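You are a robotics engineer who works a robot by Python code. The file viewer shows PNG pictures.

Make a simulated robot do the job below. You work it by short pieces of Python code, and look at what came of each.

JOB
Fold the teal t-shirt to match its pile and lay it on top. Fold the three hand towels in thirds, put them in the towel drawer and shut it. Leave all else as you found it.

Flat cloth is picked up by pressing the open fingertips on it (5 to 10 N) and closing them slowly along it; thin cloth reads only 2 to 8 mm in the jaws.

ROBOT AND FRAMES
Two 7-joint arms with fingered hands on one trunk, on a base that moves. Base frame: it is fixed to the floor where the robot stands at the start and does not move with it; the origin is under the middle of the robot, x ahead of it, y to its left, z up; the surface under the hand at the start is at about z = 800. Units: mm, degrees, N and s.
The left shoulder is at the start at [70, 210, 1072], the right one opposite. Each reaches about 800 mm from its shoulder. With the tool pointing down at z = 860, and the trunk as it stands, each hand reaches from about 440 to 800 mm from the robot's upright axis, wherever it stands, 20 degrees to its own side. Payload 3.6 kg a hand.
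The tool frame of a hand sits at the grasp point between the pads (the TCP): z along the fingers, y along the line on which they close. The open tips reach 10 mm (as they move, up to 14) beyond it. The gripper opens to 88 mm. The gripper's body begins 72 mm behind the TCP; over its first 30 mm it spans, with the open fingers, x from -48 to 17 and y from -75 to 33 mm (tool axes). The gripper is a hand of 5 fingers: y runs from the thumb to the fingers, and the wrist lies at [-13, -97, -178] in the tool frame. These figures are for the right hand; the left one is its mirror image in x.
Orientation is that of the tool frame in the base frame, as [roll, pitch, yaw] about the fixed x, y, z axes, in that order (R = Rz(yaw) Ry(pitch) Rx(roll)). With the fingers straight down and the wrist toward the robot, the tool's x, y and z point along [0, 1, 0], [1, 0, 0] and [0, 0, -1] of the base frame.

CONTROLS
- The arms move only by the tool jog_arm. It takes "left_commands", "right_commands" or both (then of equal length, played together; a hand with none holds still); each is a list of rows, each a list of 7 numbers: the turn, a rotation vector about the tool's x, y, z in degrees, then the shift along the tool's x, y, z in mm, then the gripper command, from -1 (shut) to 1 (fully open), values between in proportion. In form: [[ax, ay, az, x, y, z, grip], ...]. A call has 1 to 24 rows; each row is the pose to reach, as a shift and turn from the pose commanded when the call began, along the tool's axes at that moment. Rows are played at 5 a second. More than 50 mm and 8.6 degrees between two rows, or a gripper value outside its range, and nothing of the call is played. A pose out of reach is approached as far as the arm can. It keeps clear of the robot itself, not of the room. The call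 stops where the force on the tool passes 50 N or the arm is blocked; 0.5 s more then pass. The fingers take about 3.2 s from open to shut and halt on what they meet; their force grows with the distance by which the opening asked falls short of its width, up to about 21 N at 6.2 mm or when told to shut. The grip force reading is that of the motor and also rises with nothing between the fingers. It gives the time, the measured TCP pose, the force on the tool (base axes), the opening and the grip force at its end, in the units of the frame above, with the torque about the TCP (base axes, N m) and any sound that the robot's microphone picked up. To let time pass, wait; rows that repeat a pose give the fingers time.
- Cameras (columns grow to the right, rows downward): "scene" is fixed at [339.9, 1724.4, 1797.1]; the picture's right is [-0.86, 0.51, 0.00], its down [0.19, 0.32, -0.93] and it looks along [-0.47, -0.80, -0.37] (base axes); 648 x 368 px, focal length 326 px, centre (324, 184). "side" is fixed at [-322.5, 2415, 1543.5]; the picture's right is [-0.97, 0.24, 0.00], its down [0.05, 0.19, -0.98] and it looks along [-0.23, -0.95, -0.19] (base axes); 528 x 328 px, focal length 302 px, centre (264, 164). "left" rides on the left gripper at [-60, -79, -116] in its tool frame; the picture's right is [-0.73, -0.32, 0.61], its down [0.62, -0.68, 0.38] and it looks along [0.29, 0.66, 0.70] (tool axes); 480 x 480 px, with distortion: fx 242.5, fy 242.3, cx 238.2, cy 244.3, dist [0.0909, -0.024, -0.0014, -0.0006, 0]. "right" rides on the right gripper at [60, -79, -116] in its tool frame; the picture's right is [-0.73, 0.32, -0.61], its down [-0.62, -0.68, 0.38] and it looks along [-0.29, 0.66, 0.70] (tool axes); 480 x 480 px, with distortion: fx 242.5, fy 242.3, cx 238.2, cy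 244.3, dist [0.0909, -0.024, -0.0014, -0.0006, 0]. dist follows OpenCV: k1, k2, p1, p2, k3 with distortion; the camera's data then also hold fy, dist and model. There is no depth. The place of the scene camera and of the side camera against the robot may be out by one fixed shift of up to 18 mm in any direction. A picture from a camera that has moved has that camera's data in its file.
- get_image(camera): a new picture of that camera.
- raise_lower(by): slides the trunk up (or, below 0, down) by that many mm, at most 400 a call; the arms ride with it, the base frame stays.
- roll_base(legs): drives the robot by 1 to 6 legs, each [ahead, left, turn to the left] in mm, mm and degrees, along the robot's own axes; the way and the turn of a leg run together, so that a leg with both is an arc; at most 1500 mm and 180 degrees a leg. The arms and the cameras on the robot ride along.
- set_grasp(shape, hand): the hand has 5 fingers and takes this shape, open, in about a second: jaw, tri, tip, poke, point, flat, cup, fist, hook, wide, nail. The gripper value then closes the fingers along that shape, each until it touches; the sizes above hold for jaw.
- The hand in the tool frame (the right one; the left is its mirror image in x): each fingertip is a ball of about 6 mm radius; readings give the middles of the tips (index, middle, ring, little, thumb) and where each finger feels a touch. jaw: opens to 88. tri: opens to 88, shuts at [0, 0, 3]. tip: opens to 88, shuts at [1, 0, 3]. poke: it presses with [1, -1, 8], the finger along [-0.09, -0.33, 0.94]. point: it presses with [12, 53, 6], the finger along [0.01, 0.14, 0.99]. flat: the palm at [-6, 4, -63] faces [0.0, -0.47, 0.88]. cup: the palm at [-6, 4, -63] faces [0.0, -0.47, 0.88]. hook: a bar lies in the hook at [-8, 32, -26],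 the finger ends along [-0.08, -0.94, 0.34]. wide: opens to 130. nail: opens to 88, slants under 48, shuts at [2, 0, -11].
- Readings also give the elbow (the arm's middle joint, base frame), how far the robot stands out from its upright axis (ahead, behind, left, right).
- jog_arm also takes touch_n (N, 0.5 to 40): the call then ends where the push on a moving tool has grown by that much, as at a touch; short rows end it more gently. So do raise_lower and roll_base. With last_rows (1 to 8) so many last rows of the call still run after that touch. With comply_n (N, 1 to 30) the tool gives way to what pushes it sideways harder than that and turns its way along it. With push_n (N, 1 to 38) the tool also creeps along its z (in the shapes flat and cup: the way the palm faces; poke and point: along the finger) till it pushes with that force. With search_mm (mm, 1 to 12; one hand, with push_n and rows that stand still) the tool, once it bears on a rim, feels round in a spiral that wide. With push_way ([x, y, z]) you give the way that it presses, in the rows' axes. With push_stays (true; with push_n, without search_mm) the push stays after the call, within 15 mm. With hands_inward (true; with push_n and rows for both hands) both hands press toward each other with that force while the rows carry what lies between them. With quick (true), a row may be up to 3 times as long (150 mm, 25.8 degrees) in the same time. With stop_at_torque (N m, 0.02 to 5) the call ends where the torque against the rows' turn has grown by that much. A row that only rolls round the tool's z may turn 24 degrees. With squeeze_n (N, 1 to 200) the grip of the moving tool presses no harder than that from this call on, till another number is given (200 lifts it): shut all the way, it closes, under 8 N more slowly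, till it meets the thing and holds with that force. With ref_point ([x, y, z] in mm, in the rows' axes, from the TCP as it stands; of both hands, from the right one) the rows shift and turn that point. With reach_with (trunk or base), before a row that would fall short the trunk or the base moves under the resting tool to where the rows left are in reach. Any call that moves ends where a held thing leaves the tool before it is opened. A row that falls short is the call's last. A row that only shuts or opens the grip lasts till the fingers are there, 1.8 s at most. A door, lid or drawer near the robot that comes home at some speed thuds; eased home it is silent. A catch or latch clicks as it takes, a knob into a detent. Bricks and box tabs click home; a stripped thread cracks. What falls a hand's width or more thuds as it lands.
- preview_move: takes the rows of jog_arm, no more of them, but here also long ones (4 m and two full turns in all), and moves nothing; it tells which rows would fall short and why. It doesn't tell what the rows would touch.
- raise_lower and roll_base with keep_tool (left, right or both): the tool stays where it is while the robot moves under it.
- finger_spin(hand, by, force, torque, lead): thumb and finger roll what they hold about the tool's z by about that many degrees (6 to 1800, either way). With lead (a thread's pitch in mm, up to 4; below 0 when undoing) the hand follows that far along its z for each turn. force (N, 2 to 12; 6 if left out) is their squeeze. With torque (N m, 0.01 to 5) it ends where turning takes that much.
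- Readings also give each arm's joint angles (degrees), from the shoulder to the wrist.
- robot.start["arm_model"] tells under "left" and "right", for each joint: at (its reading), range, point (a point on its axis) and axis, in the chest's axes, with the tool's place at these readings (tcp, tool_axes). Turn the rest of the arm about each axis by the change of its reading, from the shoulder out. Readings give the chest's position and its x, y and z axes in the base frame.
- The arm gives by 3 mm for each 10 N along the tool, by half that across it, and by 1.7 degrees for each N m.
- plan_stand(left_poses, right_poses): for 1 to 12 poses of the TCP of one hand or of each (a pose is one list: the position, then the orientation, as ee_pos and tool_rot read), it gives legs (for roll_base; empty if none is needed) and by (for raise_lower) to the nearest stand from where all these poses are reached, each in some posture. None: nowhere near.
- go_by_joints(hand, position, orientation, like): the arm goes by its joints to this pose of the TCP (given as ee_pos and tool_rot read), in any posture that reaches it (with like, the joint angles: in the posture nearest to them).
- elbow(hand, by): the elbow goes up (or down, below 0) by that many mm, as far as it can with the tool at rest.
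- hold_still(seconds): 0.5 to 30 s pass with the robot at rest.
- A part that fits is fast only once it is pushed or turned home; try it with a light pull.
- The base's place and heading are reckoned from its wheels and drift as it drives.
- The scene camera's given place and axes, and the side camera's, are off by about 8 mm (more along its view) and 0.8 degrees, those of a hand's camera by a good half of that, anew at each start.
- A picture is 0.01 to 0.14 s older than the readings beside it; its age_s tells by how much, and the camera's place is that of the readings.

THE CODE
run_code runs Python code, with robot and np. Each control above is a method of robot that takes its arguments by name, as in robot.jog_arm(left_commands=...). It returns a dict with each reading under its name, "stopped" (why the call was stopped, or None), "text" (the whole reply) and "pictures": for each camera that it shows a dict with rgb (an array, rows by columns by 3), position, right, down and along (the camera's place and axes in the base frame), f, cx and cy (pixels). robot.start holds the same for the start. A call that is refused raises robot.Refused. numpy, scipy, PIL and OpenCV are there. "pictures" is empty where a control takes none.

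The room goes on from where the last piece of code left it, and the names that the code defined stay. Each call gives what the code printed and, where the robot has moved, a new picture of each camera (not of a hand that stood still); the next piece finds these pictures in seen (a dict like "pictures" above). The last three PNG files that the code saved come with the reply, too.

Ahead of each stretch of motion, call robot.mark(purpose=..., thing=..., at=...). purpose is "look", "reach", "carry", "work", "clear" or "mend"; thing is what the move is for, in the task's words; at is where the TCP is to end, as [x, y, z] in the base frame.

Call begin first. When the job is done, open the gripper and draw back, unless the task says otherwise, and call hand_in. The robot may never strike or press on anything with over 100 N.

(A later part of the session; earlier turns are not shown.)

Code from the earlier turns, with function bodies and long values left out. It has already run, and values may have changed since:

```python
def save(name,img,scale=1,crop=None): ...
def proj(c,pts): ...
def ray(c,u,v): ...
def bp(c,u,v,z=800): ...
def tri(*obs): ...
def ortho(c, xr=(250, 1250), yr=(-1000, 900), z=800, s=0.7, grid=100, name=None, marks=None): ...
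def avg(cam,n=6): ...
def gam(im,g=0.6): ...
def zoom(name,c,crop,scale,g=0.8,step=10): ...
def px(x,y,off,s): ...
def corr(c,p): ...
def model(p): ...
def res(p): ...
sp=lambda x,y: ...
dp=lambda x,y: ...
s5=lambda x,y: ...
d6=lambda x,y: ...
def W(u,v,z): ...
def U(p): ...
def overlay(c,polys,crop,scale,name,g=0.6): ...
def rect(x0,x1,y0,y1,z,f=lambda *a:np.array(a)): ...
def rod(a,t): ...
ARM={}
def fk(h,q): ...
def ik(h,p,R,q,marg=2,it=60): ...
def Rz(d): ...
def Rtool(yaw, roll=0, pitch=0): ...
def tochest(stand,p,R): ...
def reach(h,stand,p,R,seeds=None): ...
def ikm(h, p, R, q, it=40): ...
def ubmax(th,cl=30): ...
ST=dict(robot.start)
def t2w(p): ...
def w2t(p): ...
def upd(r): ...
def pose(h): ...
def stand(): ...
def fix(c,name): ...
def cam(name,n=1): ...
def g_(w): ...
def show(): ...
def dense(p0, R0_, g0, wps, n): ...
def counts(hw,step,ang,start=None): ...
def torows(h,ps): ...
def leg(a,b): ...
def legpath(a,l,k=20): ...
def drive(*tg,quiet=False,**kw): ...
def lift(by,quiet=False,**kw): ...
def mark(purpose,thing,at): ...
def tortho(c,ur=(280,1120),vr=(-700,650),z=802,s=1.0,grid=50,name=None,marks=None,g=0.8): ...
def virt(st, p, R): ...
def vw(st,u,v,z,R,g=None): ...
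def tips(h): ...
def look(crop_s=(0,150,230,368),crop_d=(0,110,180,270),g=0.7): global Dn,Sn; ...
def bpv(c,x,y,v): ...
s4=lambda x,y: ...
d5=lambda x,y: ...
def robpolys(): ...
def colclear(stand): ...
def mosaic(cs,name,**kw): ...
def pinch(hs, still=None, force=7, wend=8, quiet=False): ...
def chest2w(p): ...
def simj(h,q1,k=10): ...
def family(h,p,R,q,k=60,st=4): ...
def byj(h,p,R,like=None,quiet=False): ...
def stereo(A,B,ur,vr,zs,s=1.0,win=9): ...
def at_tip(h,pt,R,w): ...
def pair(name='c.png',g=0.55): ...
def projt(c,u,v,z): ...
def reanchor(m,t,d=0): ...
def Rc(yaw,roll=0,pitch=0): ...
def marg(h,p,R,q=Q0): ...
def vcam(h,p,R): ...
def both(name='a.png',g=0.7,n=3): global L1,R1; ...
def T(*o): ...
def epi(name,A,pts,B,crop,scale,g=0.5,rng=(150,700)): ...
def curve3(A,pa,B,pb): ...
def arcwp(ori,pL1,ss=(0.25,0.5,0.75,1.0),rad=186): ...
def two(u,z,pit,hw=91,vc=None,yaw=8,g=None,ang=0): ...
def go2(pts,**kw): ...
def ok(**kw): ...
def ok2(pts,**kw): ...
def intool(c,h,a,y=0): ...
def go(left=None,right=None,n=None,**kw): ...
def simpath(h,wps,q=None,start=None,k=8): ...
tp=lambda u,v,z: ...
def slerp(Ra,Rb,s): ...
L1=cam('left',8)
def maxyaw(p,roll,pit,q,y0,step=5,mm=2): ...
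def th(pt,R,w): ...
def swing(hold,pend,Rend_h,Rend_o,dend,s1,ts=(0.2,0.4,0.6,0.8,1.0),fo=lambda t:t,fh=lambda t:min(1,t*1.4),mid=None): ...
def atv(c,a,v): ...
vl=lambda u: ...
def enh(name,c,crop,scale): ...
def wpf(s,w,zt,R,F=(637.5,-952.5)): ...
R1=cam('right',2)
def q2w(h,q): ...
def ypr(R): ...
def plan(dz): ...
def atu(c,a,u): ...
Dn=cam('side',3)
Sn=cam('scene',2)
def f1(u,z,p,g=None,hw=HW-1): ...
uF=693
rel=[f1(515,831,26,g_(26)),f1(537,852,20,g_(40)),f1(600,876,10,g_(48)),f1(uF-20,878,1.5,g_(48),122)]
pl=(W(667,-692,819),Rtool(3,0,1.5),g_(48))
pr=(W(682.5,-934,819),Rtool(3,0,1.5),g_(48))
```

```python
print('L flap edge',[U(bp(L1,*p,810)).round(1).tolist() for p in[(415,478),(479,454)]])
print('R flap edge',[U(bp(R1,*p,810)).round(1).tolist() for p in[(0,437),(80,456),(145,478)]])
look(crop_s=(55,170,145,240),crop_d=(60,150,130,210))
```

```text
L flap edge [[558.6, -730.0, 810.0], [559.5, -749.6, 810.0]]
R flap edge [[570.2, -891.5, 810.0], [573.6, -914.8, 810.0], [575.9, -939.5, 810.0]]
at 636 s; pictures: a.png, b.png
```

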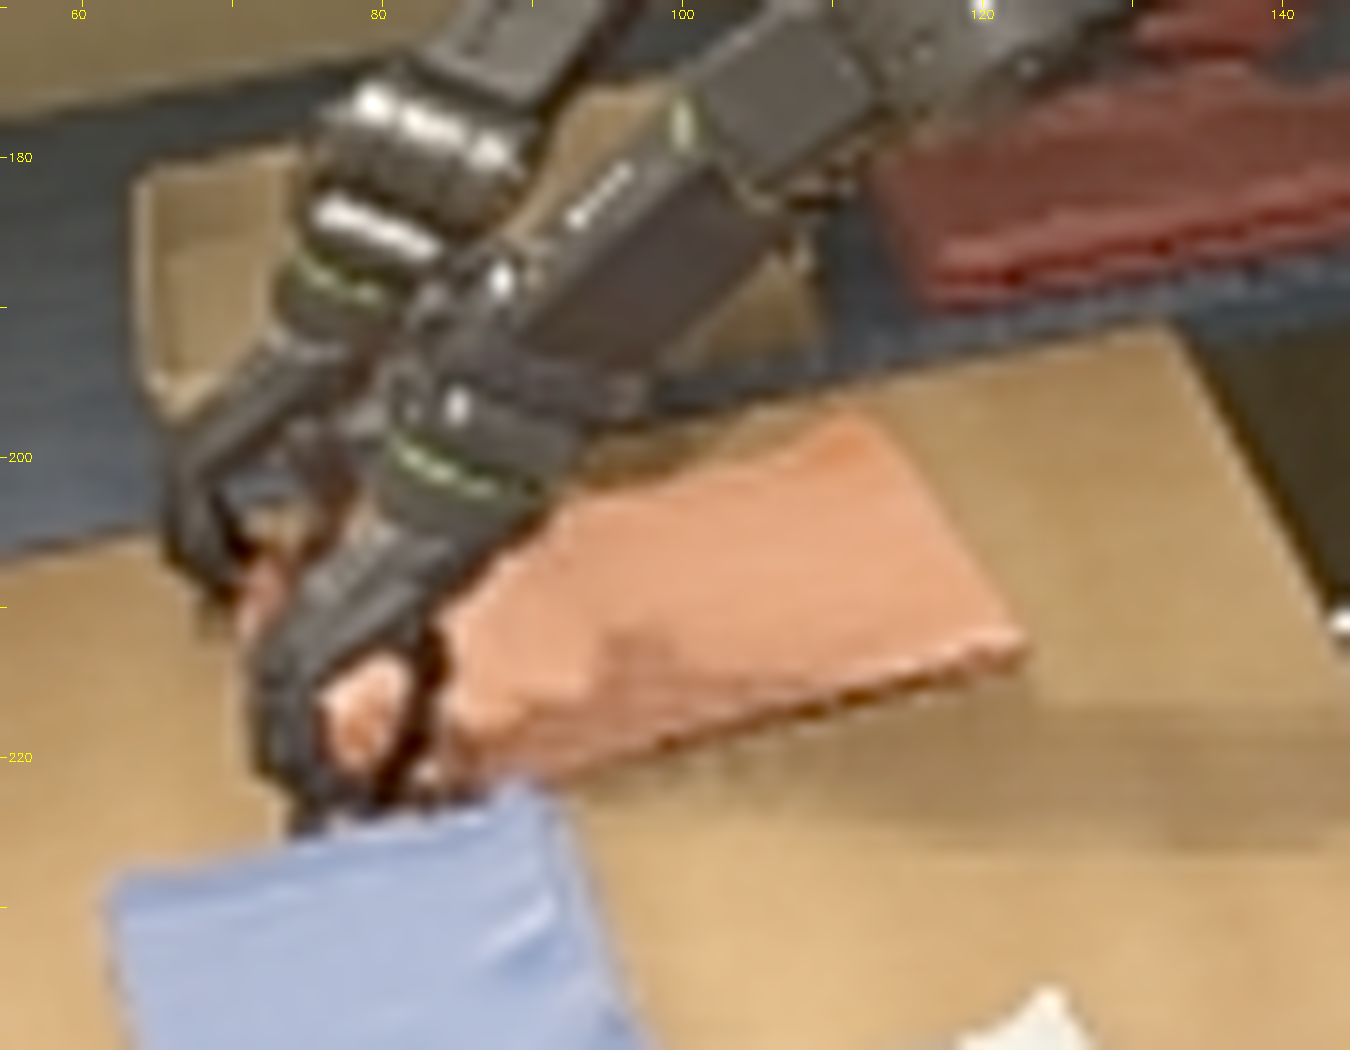

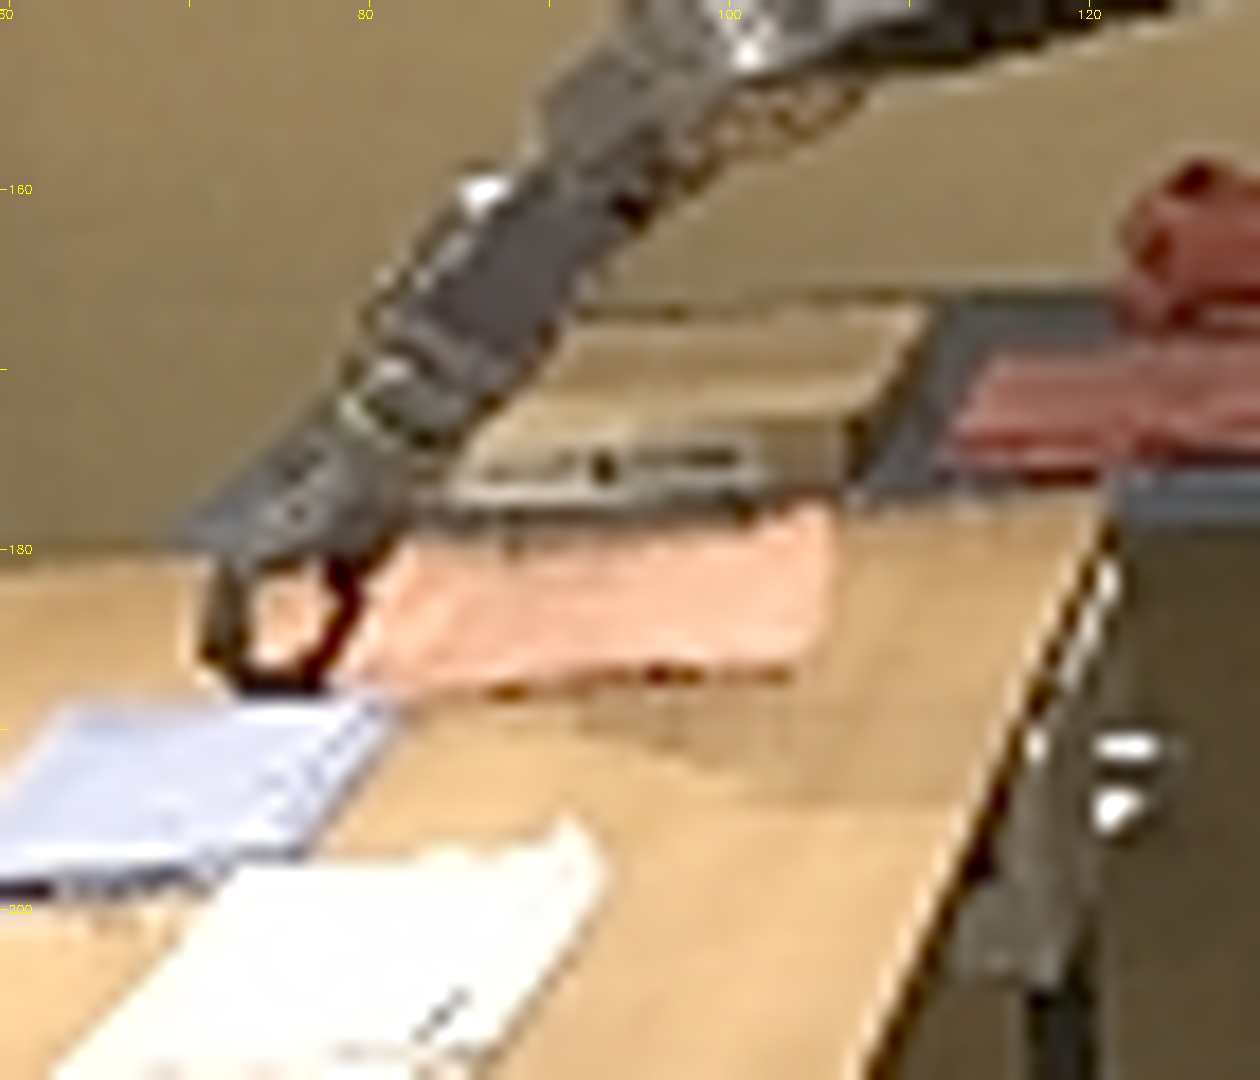

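```python
N=425;an=4
def f2(u,z,p,g=None,hw=121): return two(u,z,p,hw,-814.3-(656-u)*np.tan(np.radians(2.8)),0,g,ang=an)
arc=[(N+231,834,1),(N+215,863,-2),(N+181,892,-6),(N+144,903,-10),(N+104,892,-16),(N+74,866,-21),(N+57,839,-25)]
pts=[f2(*a) for a in arc]
print(ok2(pts))
mark('work','orange hand towel',W(N+57,-823,839))
go2(pts,n=[3,2,2,2,2,2,3])
both()
look(crop_s=(55,170,145,240),crop_d=(60,150,130,210))
```

```text
True
t 641.2 stopped None stand [  30.5 -789.3   -0.5 1219.8]
left [ 472.5 -702.   835.6] yaw 4 z [0.42, 0.03, -0.91] F [ 1.8  0.2 -0.1] w 4.2 gf 20.8 q [-9, 13, -34, 118, -38, -58, 50]
right [ 489.  -944.   835.7] yaw 4 z [0.41, 0.03, -0.91] F [ 0.3  0.1 -0.1] w 6.9 gf 20.8 q [57, 50, -108, 120, -21, -69, 106]
at 641 s; pictures: scene, right, left, side, a.png, b.png
```

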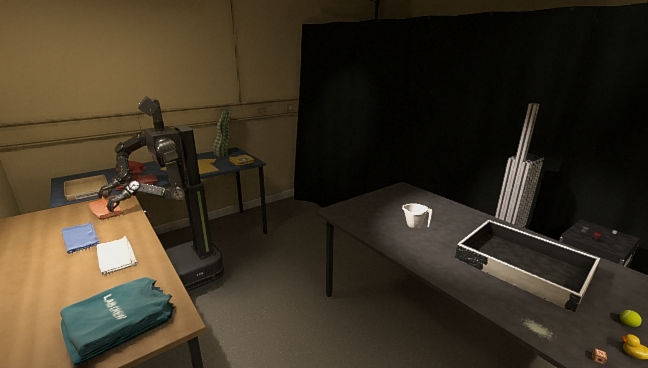

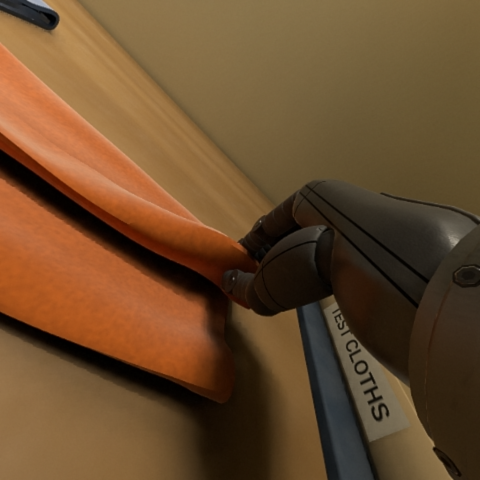

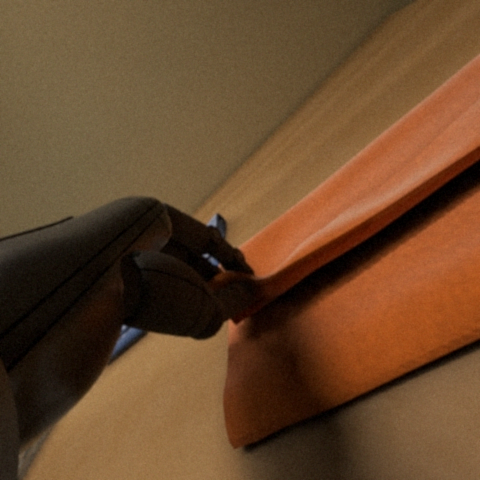

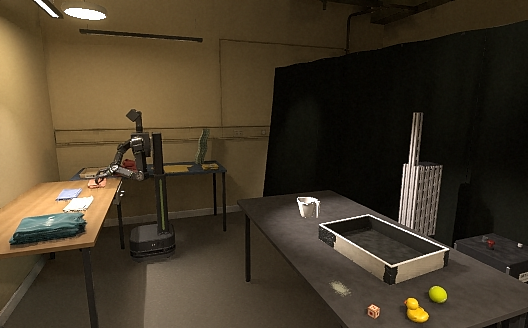

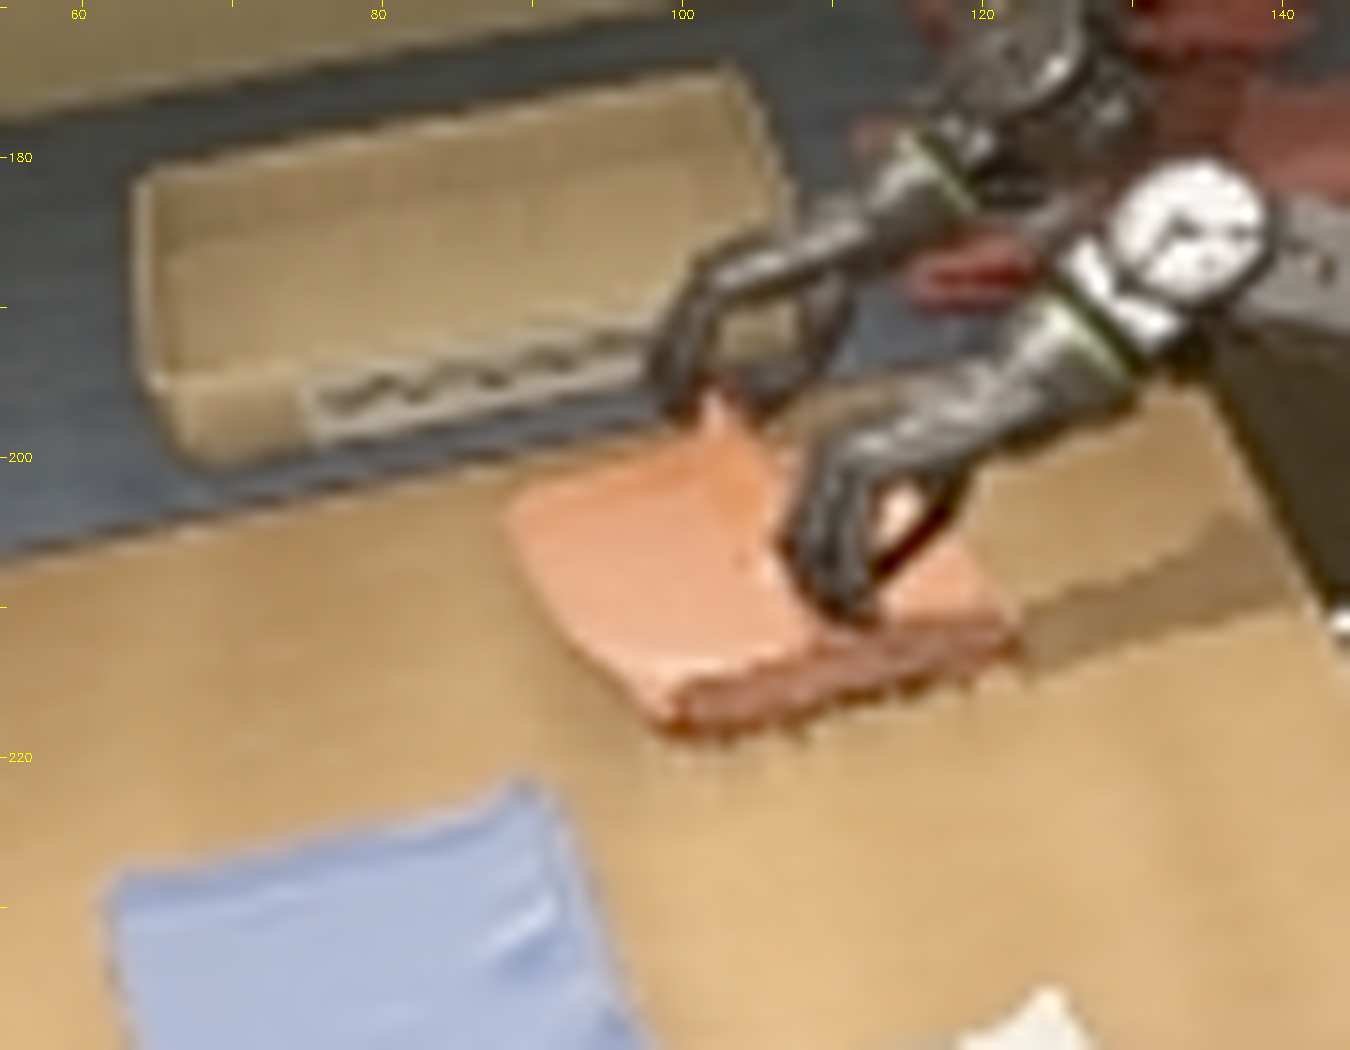

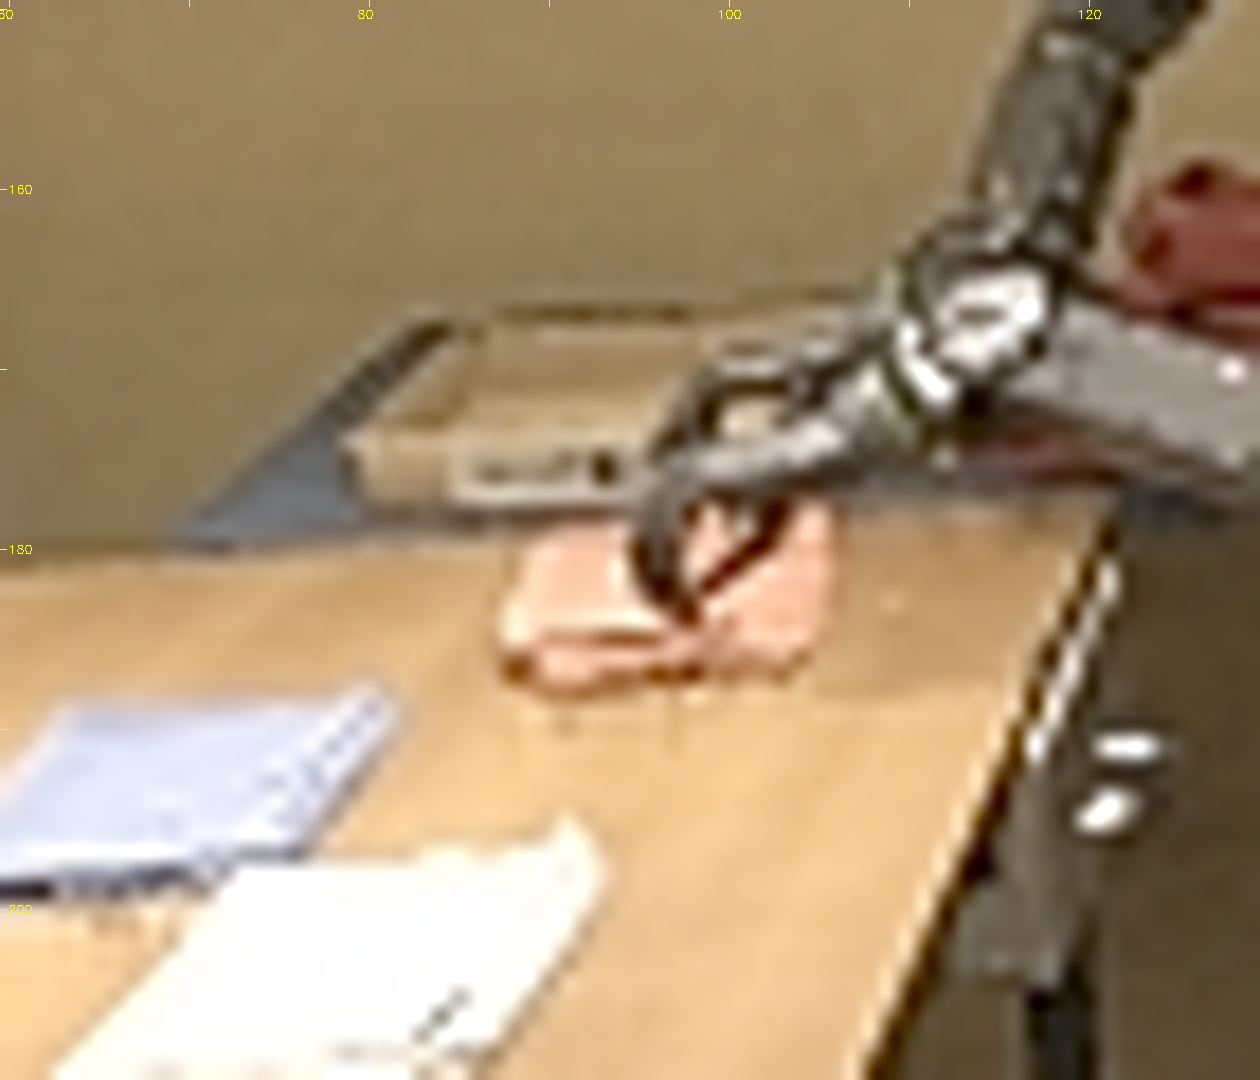

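```python
both('a.png',0.6)
print('elbow',U(t2w(ST['left_elbow'])) if 'left_elbow' in ST else [k for k in ST])
print('scene far L',U(bp(Sn,97.5,217,812)),'far mid',U(bp(Sn,91.5,211,816)),'far R',U(bp(Sn,87.8,203.8,816)),'near L',U(bp(Sn,122.7,212.3,810)))
print('L near',[U(bp(L1,*p,806)).round(1).tolist() for p in[(237,449),(360,393),(479,340)]],'far',[U(bp(L1,*p,822)).round(1).tolist() for p in[(243,246),(360,150),(479,52)]])
print('R near',[U(bp(R1,*p,806)).round(1).tolist() for p in[(222,404),(110,358),(0,312)]],'far',[U(bp(R1,*p,822)).round(1).tolist() for p in[(195,216),(100,131),(0,42)]])
```

```text
elbow [  77.  -526.6  917. ]
scene far L [ 567.4 -688.6  812. ] far mid [ 591.4 -803.3  816. ] far R [ 603.6 -950.8  816. ] near L [ 428.3 -672.6  810. ]
L near [[414.7, -672.3, 806.0], [415.4, -737.6, 806.0], [416.9, -780.2, 806.0]] far [[557.9, -693.1, 822.0], [558.9, -813.8, 822.0], [559.8, -892.0, 822.0]]
R near [[443.0, -972.8, 806.0], [431.9, -913.4, 806.0], [426.0, -874.2, 806.0]] far [[561.1, -903.0, 822.0], [561.9, -810.6, 822.0], [561.9, -737.4, 822.0]]
at 641 s; pictures: a.png
```

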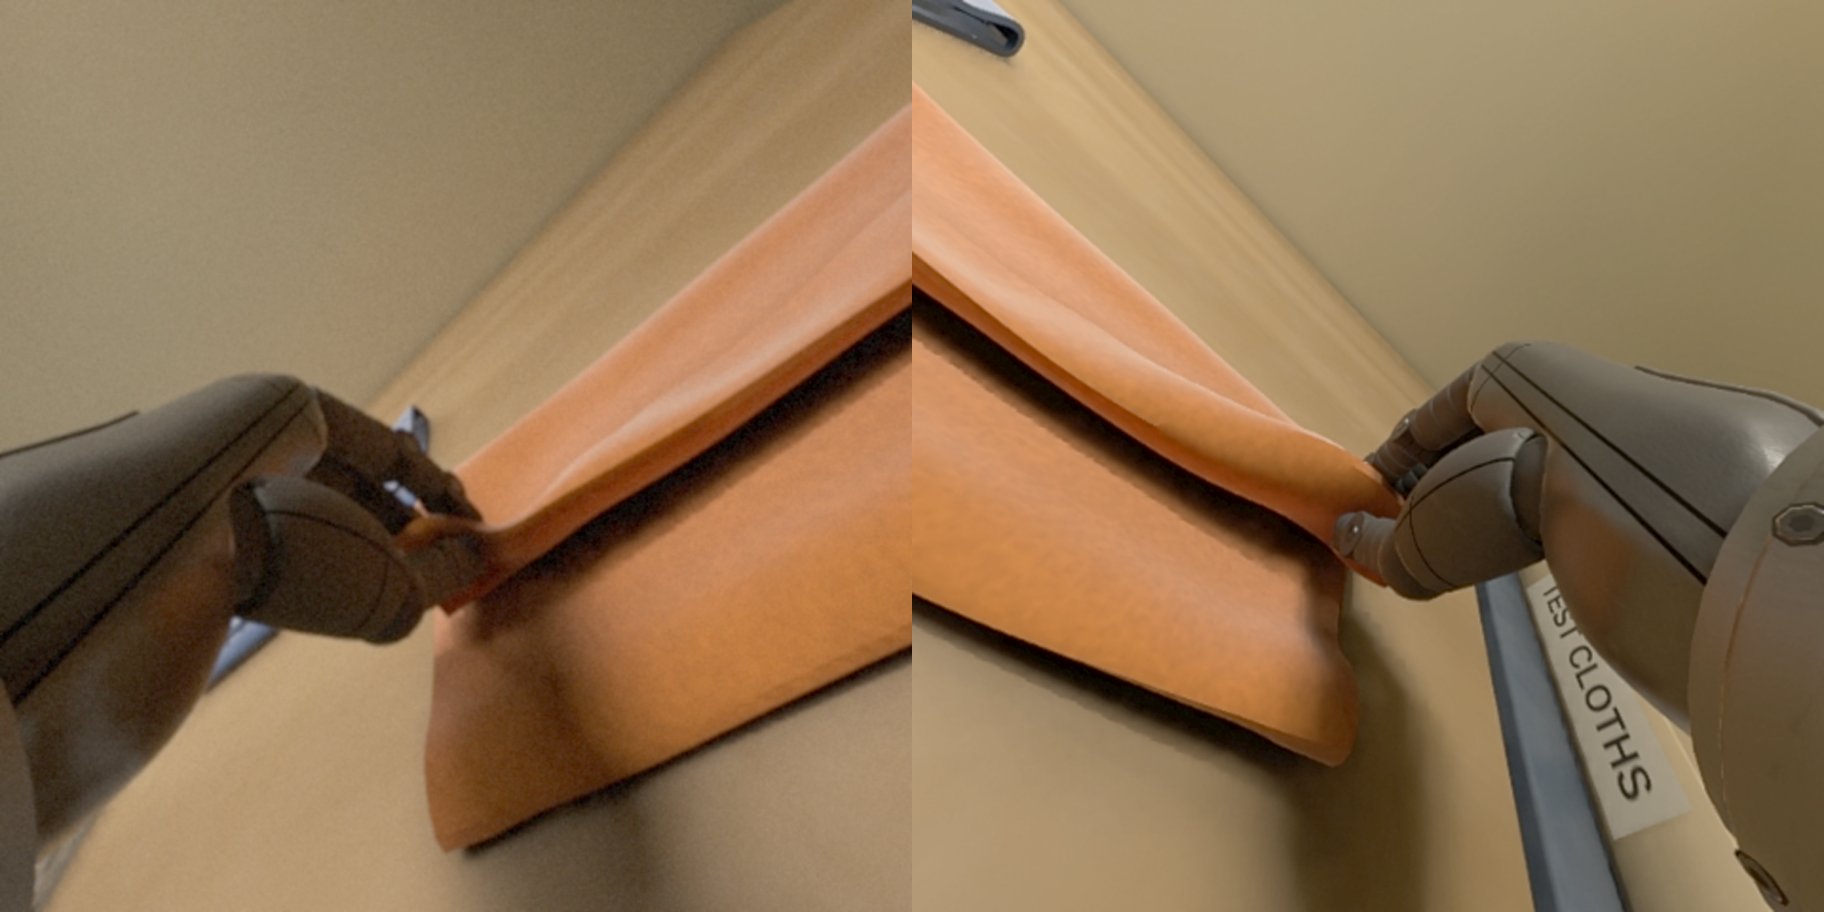

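```python
N=424
rel=[f2(N+38,838,-12,g_(46)),f2(N+10,840,-3,g_(50)),f2(N-7,880,0,g_(50)),f2(N-7,960,0,g_(50))]
print(ok2(rel))
simpath('left',[p[0] for p in rel]);simpath('right',[p[1] for p in rel])
rel2=[f2(N+38,838,-14,g_(46)),f2(N+10,840,-8,g_(50)),f2(N-5,880,-8,g_(50)),f2(N+5,950,-14,g_(50))]
print(ok2(rel2))
simpath('left',[p[0] for p in rel2]);simpath('right',[p[1] for p in rel2])
print(ARM['left']['lim'].tolist())
```

```text
left hand would fall short: row 6, 7, 8 (row 6: the arm would meet the robot's body; short by 24.0 mm and 2.0 degrees; another posture of the arm reaches the last pose; with reach_with the robot looks for a place from which the rows are in reach)
False
0 [ -6.  12. -33. 122. -24. -73.  40.] err 0 m 8
1 [-10.   2. -26. 126. -22. -80.  27.] err 0 m 1
2 [-18. -22. -17. 133. -30. -80.   1.] err 2 m 1
3 [-18. -22. -18. 134. -30. -80.   1.] err 7 m 1
0 [  62.   52. -108.  123.   -2.  -67.   99.] err 0 m 14
1 [  65.   53. -108.  127.   11.  -68.   94.] err 0 m 13
2 [  70.   56. -106.  134.   20.  -72.   91.] err 0 m 9
3 [  80.   59. -100.  142.   35.  -78.   86.] err 0 m 2
left hand would fall short: row 7 (row 7: the arm would meet the robot's body; short by 24.0 mm and 2.0 degrees; another posture of the arm reaches the last pose; with reach_with the robot looks for a place from which the rows are in reach)
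False
0 [ -7.  12. -33. 122. -27. -71.  42.] err 0 m 10
1 [ -8.  12. -34. 126. -23. -78.  39.] err 0 m 3
2 [-15.  -0. -28. 134. -27. -80.  23.] err 0 m 1
3 [-15. -14. -26. 142. -33. -80.   7.] err 0 m 1
0 [  61.   52. -108.  123.   -5.  -67.  100.] err 0 m 14
1 [  62.   54. -108.  128.    2.  -69.   97.] err 0 m 12
2 [  66.   57. -107.  136.    6.  -74.   95.] err 0 m 7
3 [  72.   60. -103.  143.   10.  -78.   93.] err 5 m 1
[[-66.0, 170.0], [-23.0, 147.0], [-147.0, 147.0], [2.0, 144.0], [-164.0, 164.0], [-81.0, 81.0], [-172.0, 172.0]]
at 641 s; pictures: scene, side
```

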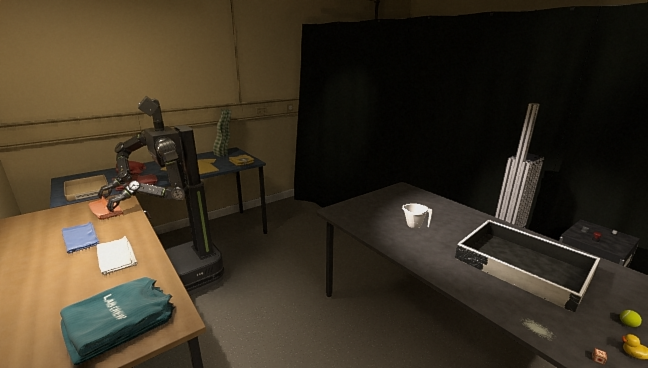

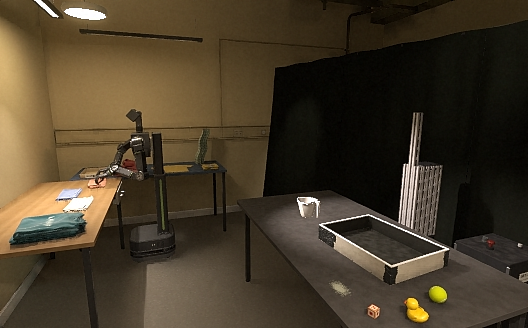

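```python
s=stand()
drive((-85,s[1],s[2]),keep_tool='both')
print(ok2(rel))
simpath('left',[p[0] for p in rel]);simpath('right',[p[1] for p in rel])
```

```text
t 644.2 stopped None stand [ -88.5 -792.5   -0.3 1219.2]
left [ 473.3 -701.6  835.6] yaw 4 z [0.42, 0.03, -0.91] F [1.3 0.1 0.1] w 4.2 gf 21.2 q [10, 9, -31, 99, -28, -54, 47]
right [ 488.8 -943.   835.6] yaw 4 z [0.41, 0.03, -0.91] F [-0.9  0.  -0.8] w 6.9 gf 20.8 q [64, 42, -104, 99, -10, -54, 104]
True
0 [ 14.   9. -30. 101. -14. -68.  38.] err 0 m 13
1 [ 14.   8. -29. 104.  -8. -79.  35.] err 0 m 2
2 [  6. -22.  -6. 111. -25. -80.   1.] err 4 m 1
0 [  70.   42. -107.  100.   11.  -52.   93.] err 0 m 29
1 [  74.   43. -109.  103.   25.  -53.   87.] err 0 m 28
2 [  80.   46. -109.  111.   34.  -58.   83.] err 0 m 23
3 [  89.   49. -105.  117.   45.  -64.   77.] err 0 m 17
at 644 s; pictures: scene, side
```

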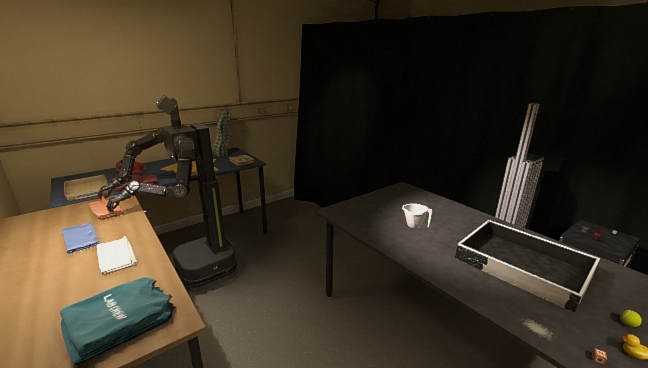

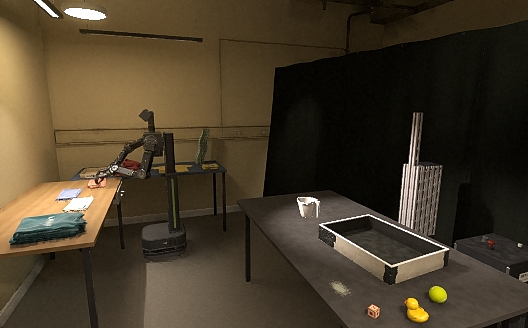

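```python
rel=[f2(N+38,838,-13,g_(46)),f2(N+10,840,-5,g_(50)),f2(N-7,880,-5,g_(50)),f2(N-12,930,-8,g_(50))]
print(ok2(rel))
mark('clear','orange hand towel',W(N-12,-826,930))
go2(rel,n=[8,2,2,2])
both()
look(crop_s=(55,170,145,240),crop_d=(60,150,130,210))
```

```text
True
t 649.2 stopped None stand [ -88.4 -792.5   -0.3 1218.7]
left [ 403.6 -705.2  930.3] yaw 4 z [0.14, 0.01, -0.99] F [ 0.4 -0.1 -0.1] w 50.0 gf 0.0 q [99, 30, -125, 122, 32, -73, 116]
right [ 420.2 -947.2  930.3] yaw 4 z [0.14, 0.01, -0.99] F [-0.2  0.  -0.4] w 49.2 gf 0.0 q [82, 52, -105, 122, 26, -64, 86]
at 649 s; pictures: scene, right, left, side, a.png, b.png
```

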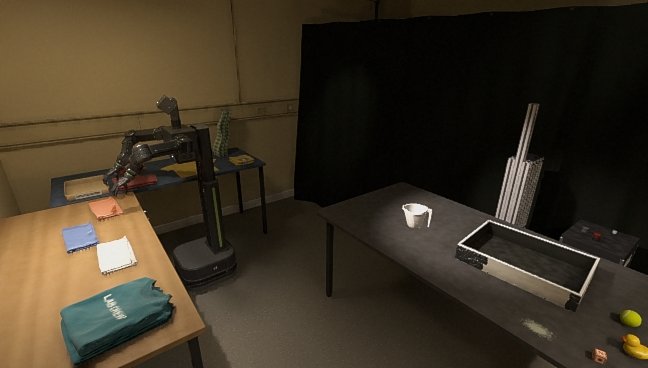

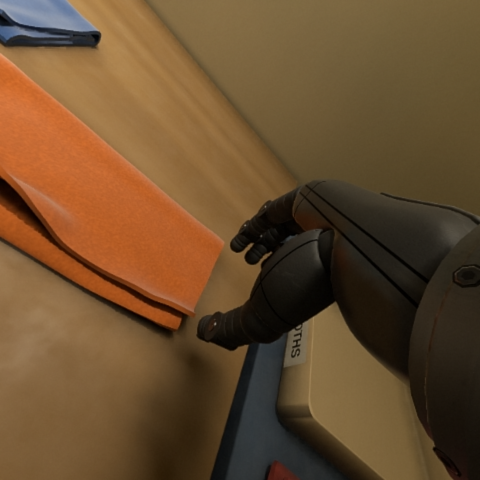

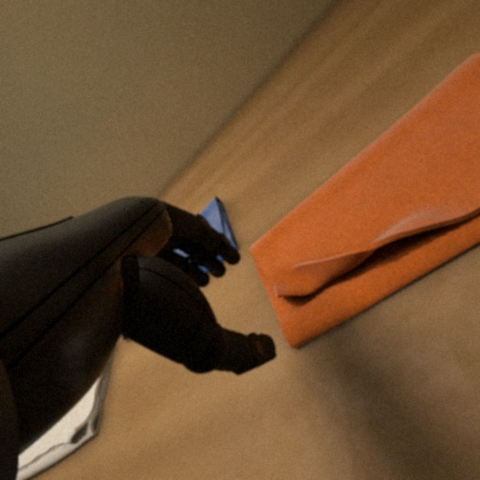

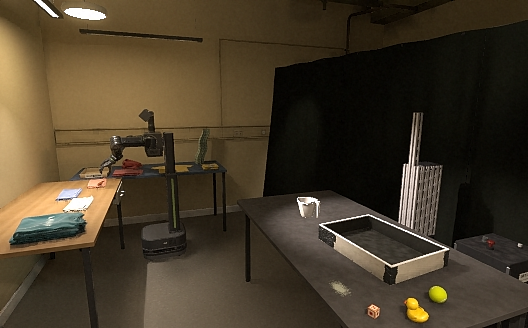

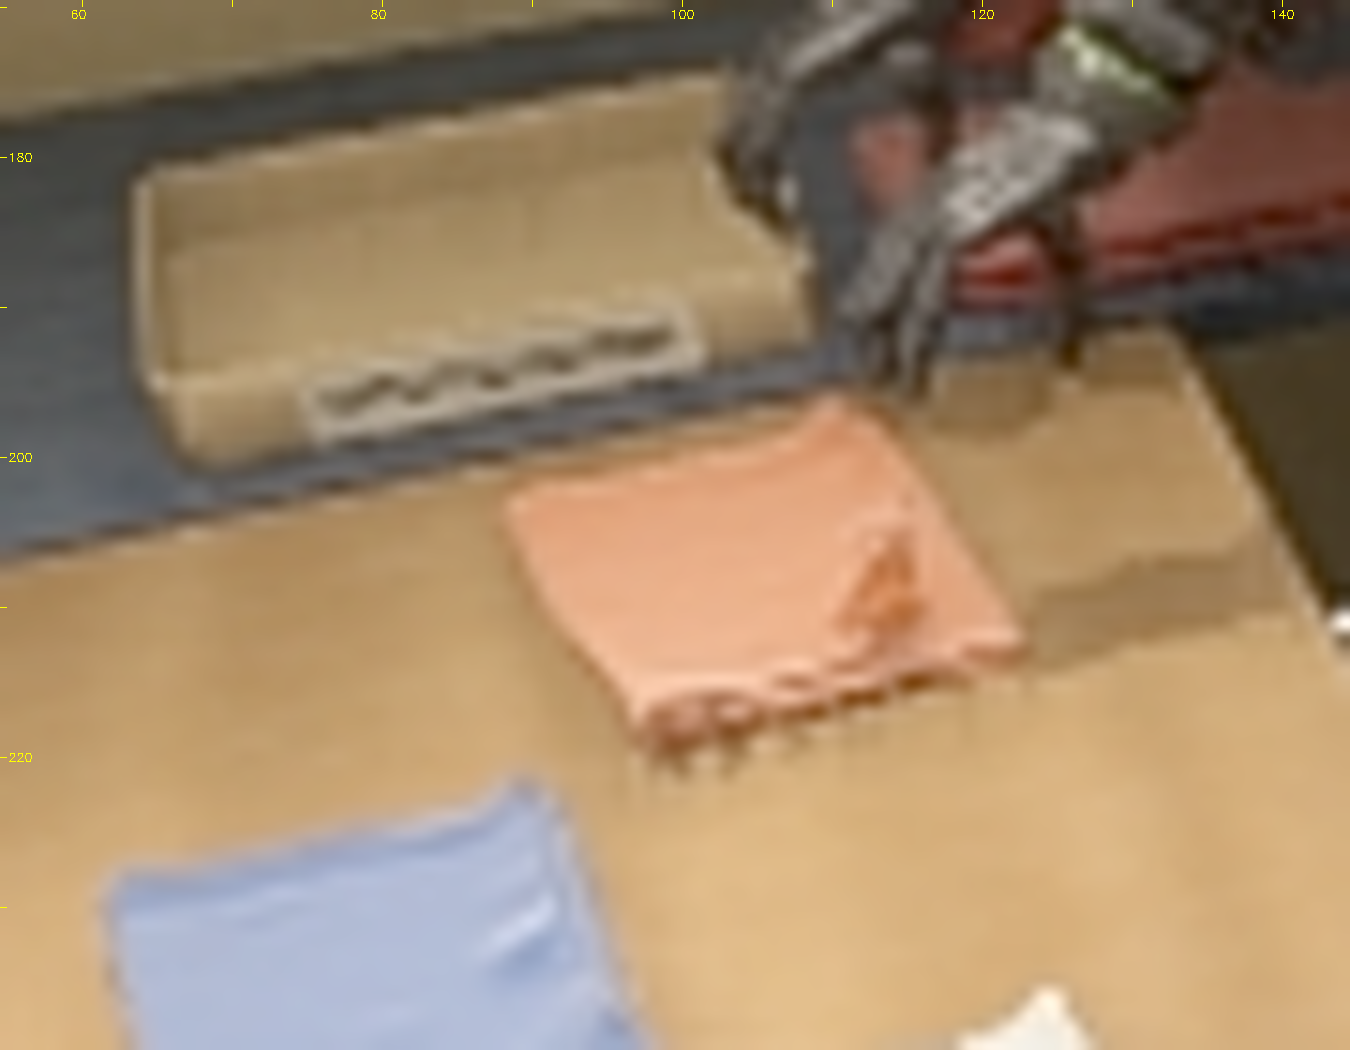

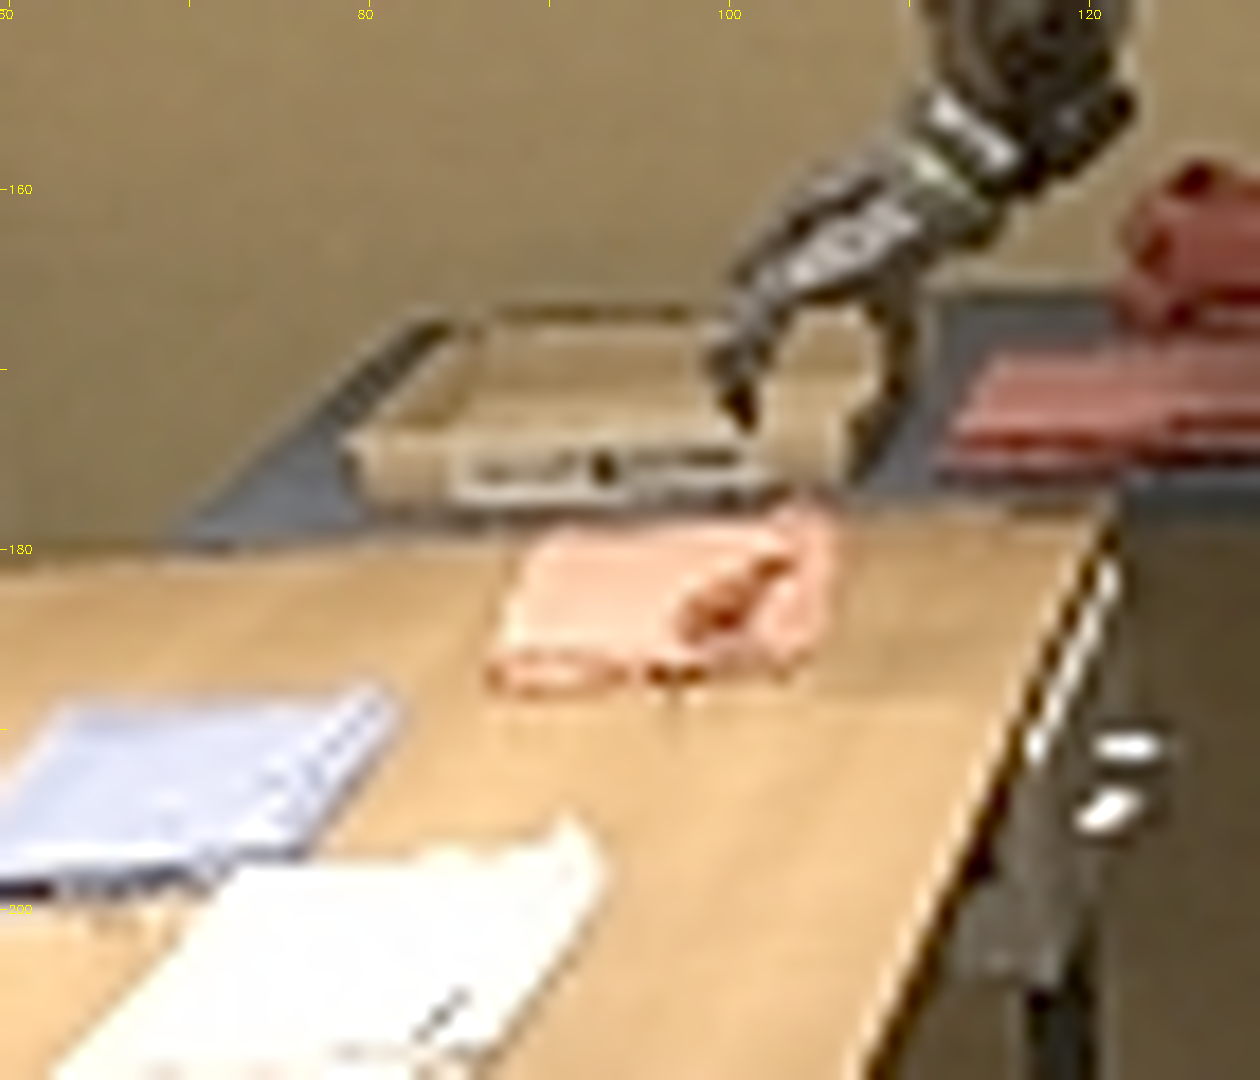

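```python
both()
zoom('a.png',L1,(230,130,480,370),5,0.7)
zoom('b.png',R1,(0,120,250,350),5,0.7)
```

```text
at 649 s; pictures: a.png, b.png
```

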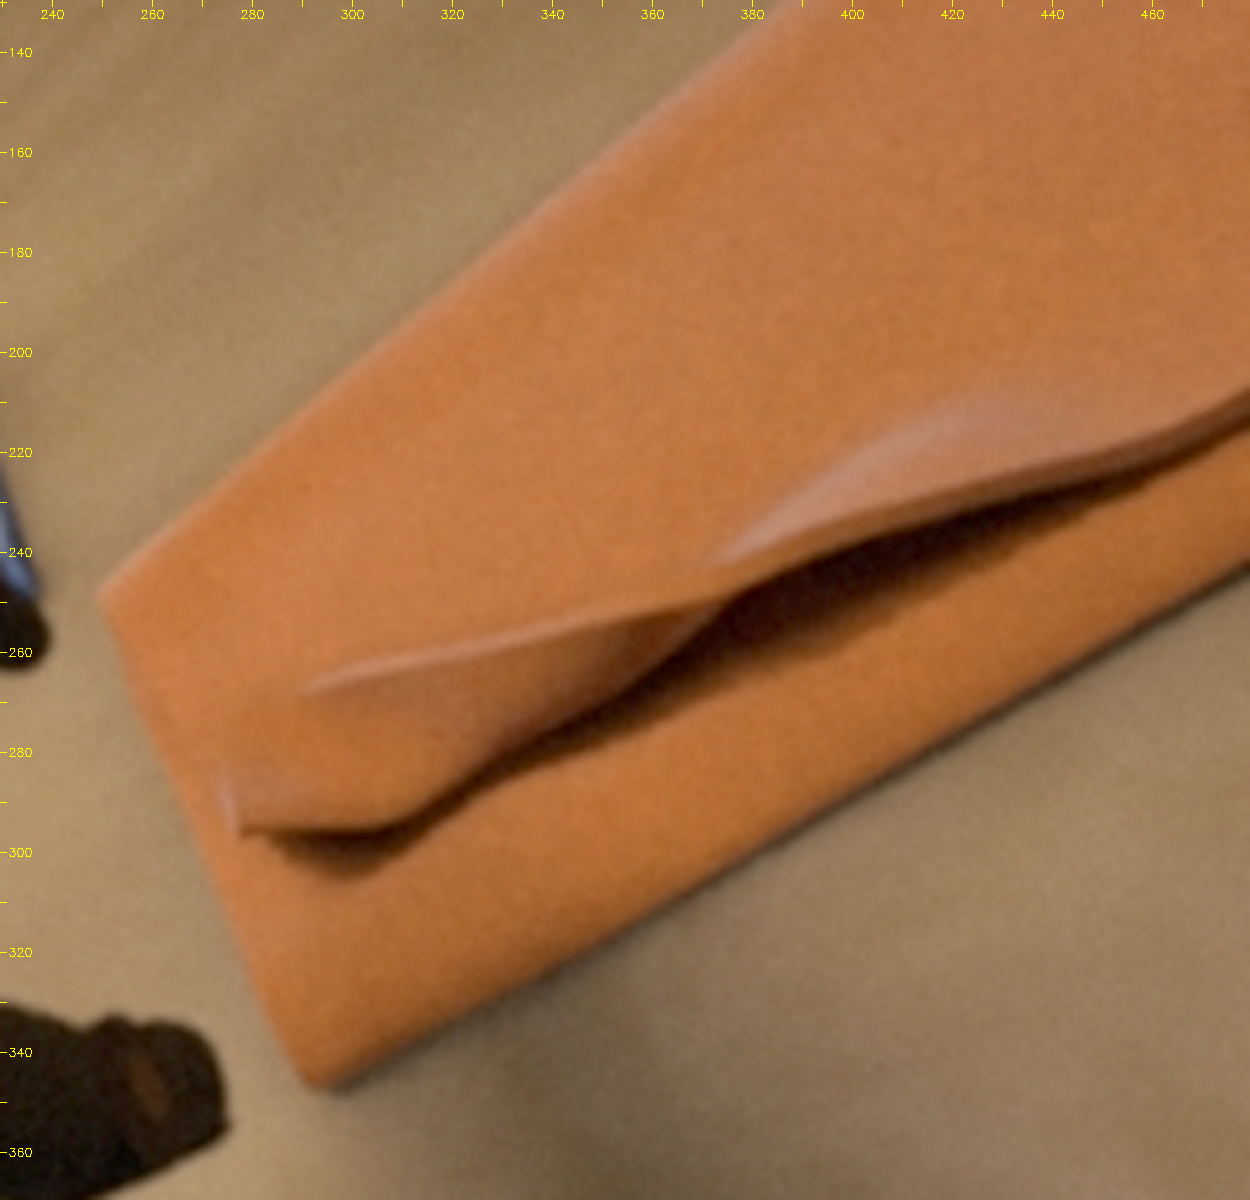

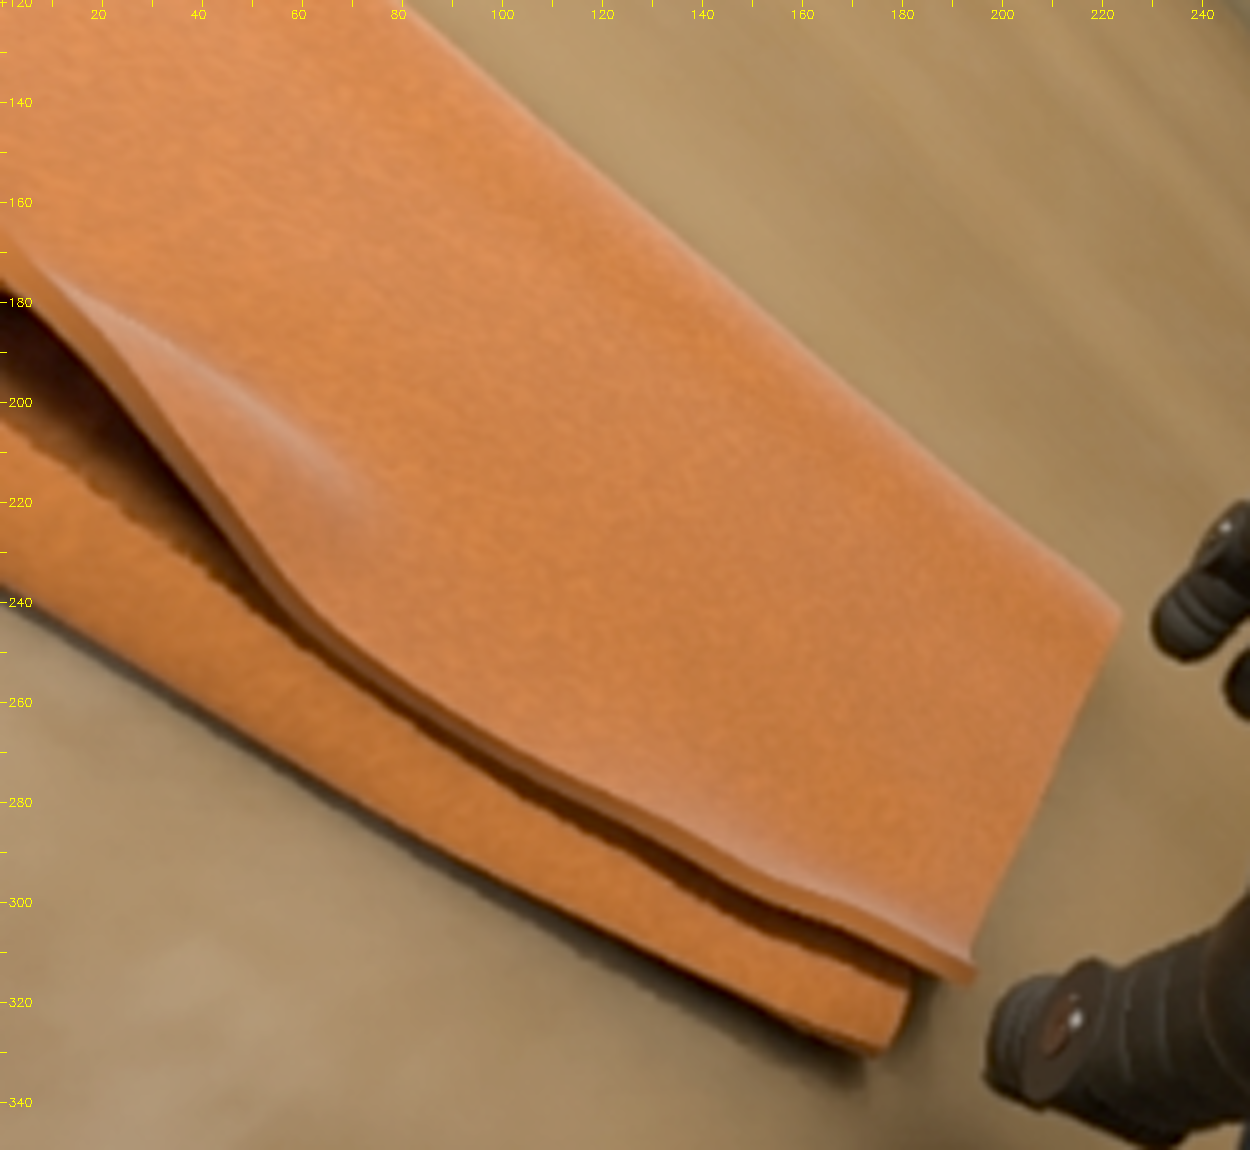

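```python
for z in(816,822,830):
    print(z,'L',[U(bp(L1,*p,z)).round().tolist()[:2] for p in[(277,296),(305,295),(330,278),(375,250),(290,268),(330,258),(420,231),(479,208)]])
print('near',[U(bp(L1,*p,806)).round().tolist()[:2] for p in[(292,347),(380,299),(479,243)]],'far',[U(bp(L1,*p,816)).round().tolist()[:2] for p in[(249,249),(388,132)]])
print('R near',[U(bp(R1,*p,806)).round().tolist()[:2] for p in[(175,331),(90,291),(0,237)]],'far',[U(bp(R1,*p,816)).round().tolist()[:2] for p in[(224,243),(82,120)]],'edge',[U(bp(R1,*p,819)).round().tolist()[:2] for p in[(195,314),(120,279),(60,242)]])
curve3(R1,[(0,172),(20,190),(40,216),(60,240),(90,262)],L1,[(290,268),(330,258),(375,247),(420,231),(479,208)])
zoom('a.png',Sn,(90,190,130,225),26,0.9,step=5)
zoom('b.png',Dn,(82,170,112,195),36,1.0,step=5)
```

```text
816 L [[468.0, -678.0], [451.0, -708.0], [452.0, -738.0], [453.0, -785.0], [490.0, -706.0], [471.0, -749.0], [446.0, -819.0], [438.0, -855.0]]
822 L [[464.0, -681.0], [447.0, -710.0], [448.0, -739.0], [449.0, -784.0], [485.0, -708.0], [467.0, -749.0], [443.0, -818.0], [435.0, -853.0]]
830 L [[458.0, -685.0], [442.0, -712.0], [443.0, -740.0], [444.0, -784.0], [478.0, -710.0], [461.0, -750.0], [438.0, -816.0], [430.0, -850.0]]
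near [[416.0, -669.0], [417.0, -762.0], [420.0, -839.0]] far [[558.0, -664.0], [570.0, -873.0]]
R near [[441.0, -971.0], [425.0, -887.0], [421.0, -816.0]] far [[581.0, -967.0], [571.0, -750.0]] edge [[461.0, -976.0], [442.0, -898.0], [438.0, -845.0]]
(0, 172) [367. 249.] [ 453. -780.  823.] 0.0
(20, 190) [375. 247.] [ 465. -787.  800.] 0.0
(40, 216) [413. 233.] [ 452. -816.  808.] 0.0
(60, 240) [458. 216.] [ 440. -843.  817.] 0.0
(90, 262) [465. 214.] [ 468. -864.  766.] 0.0
at 649 s; pictures: a.png, b.png
```

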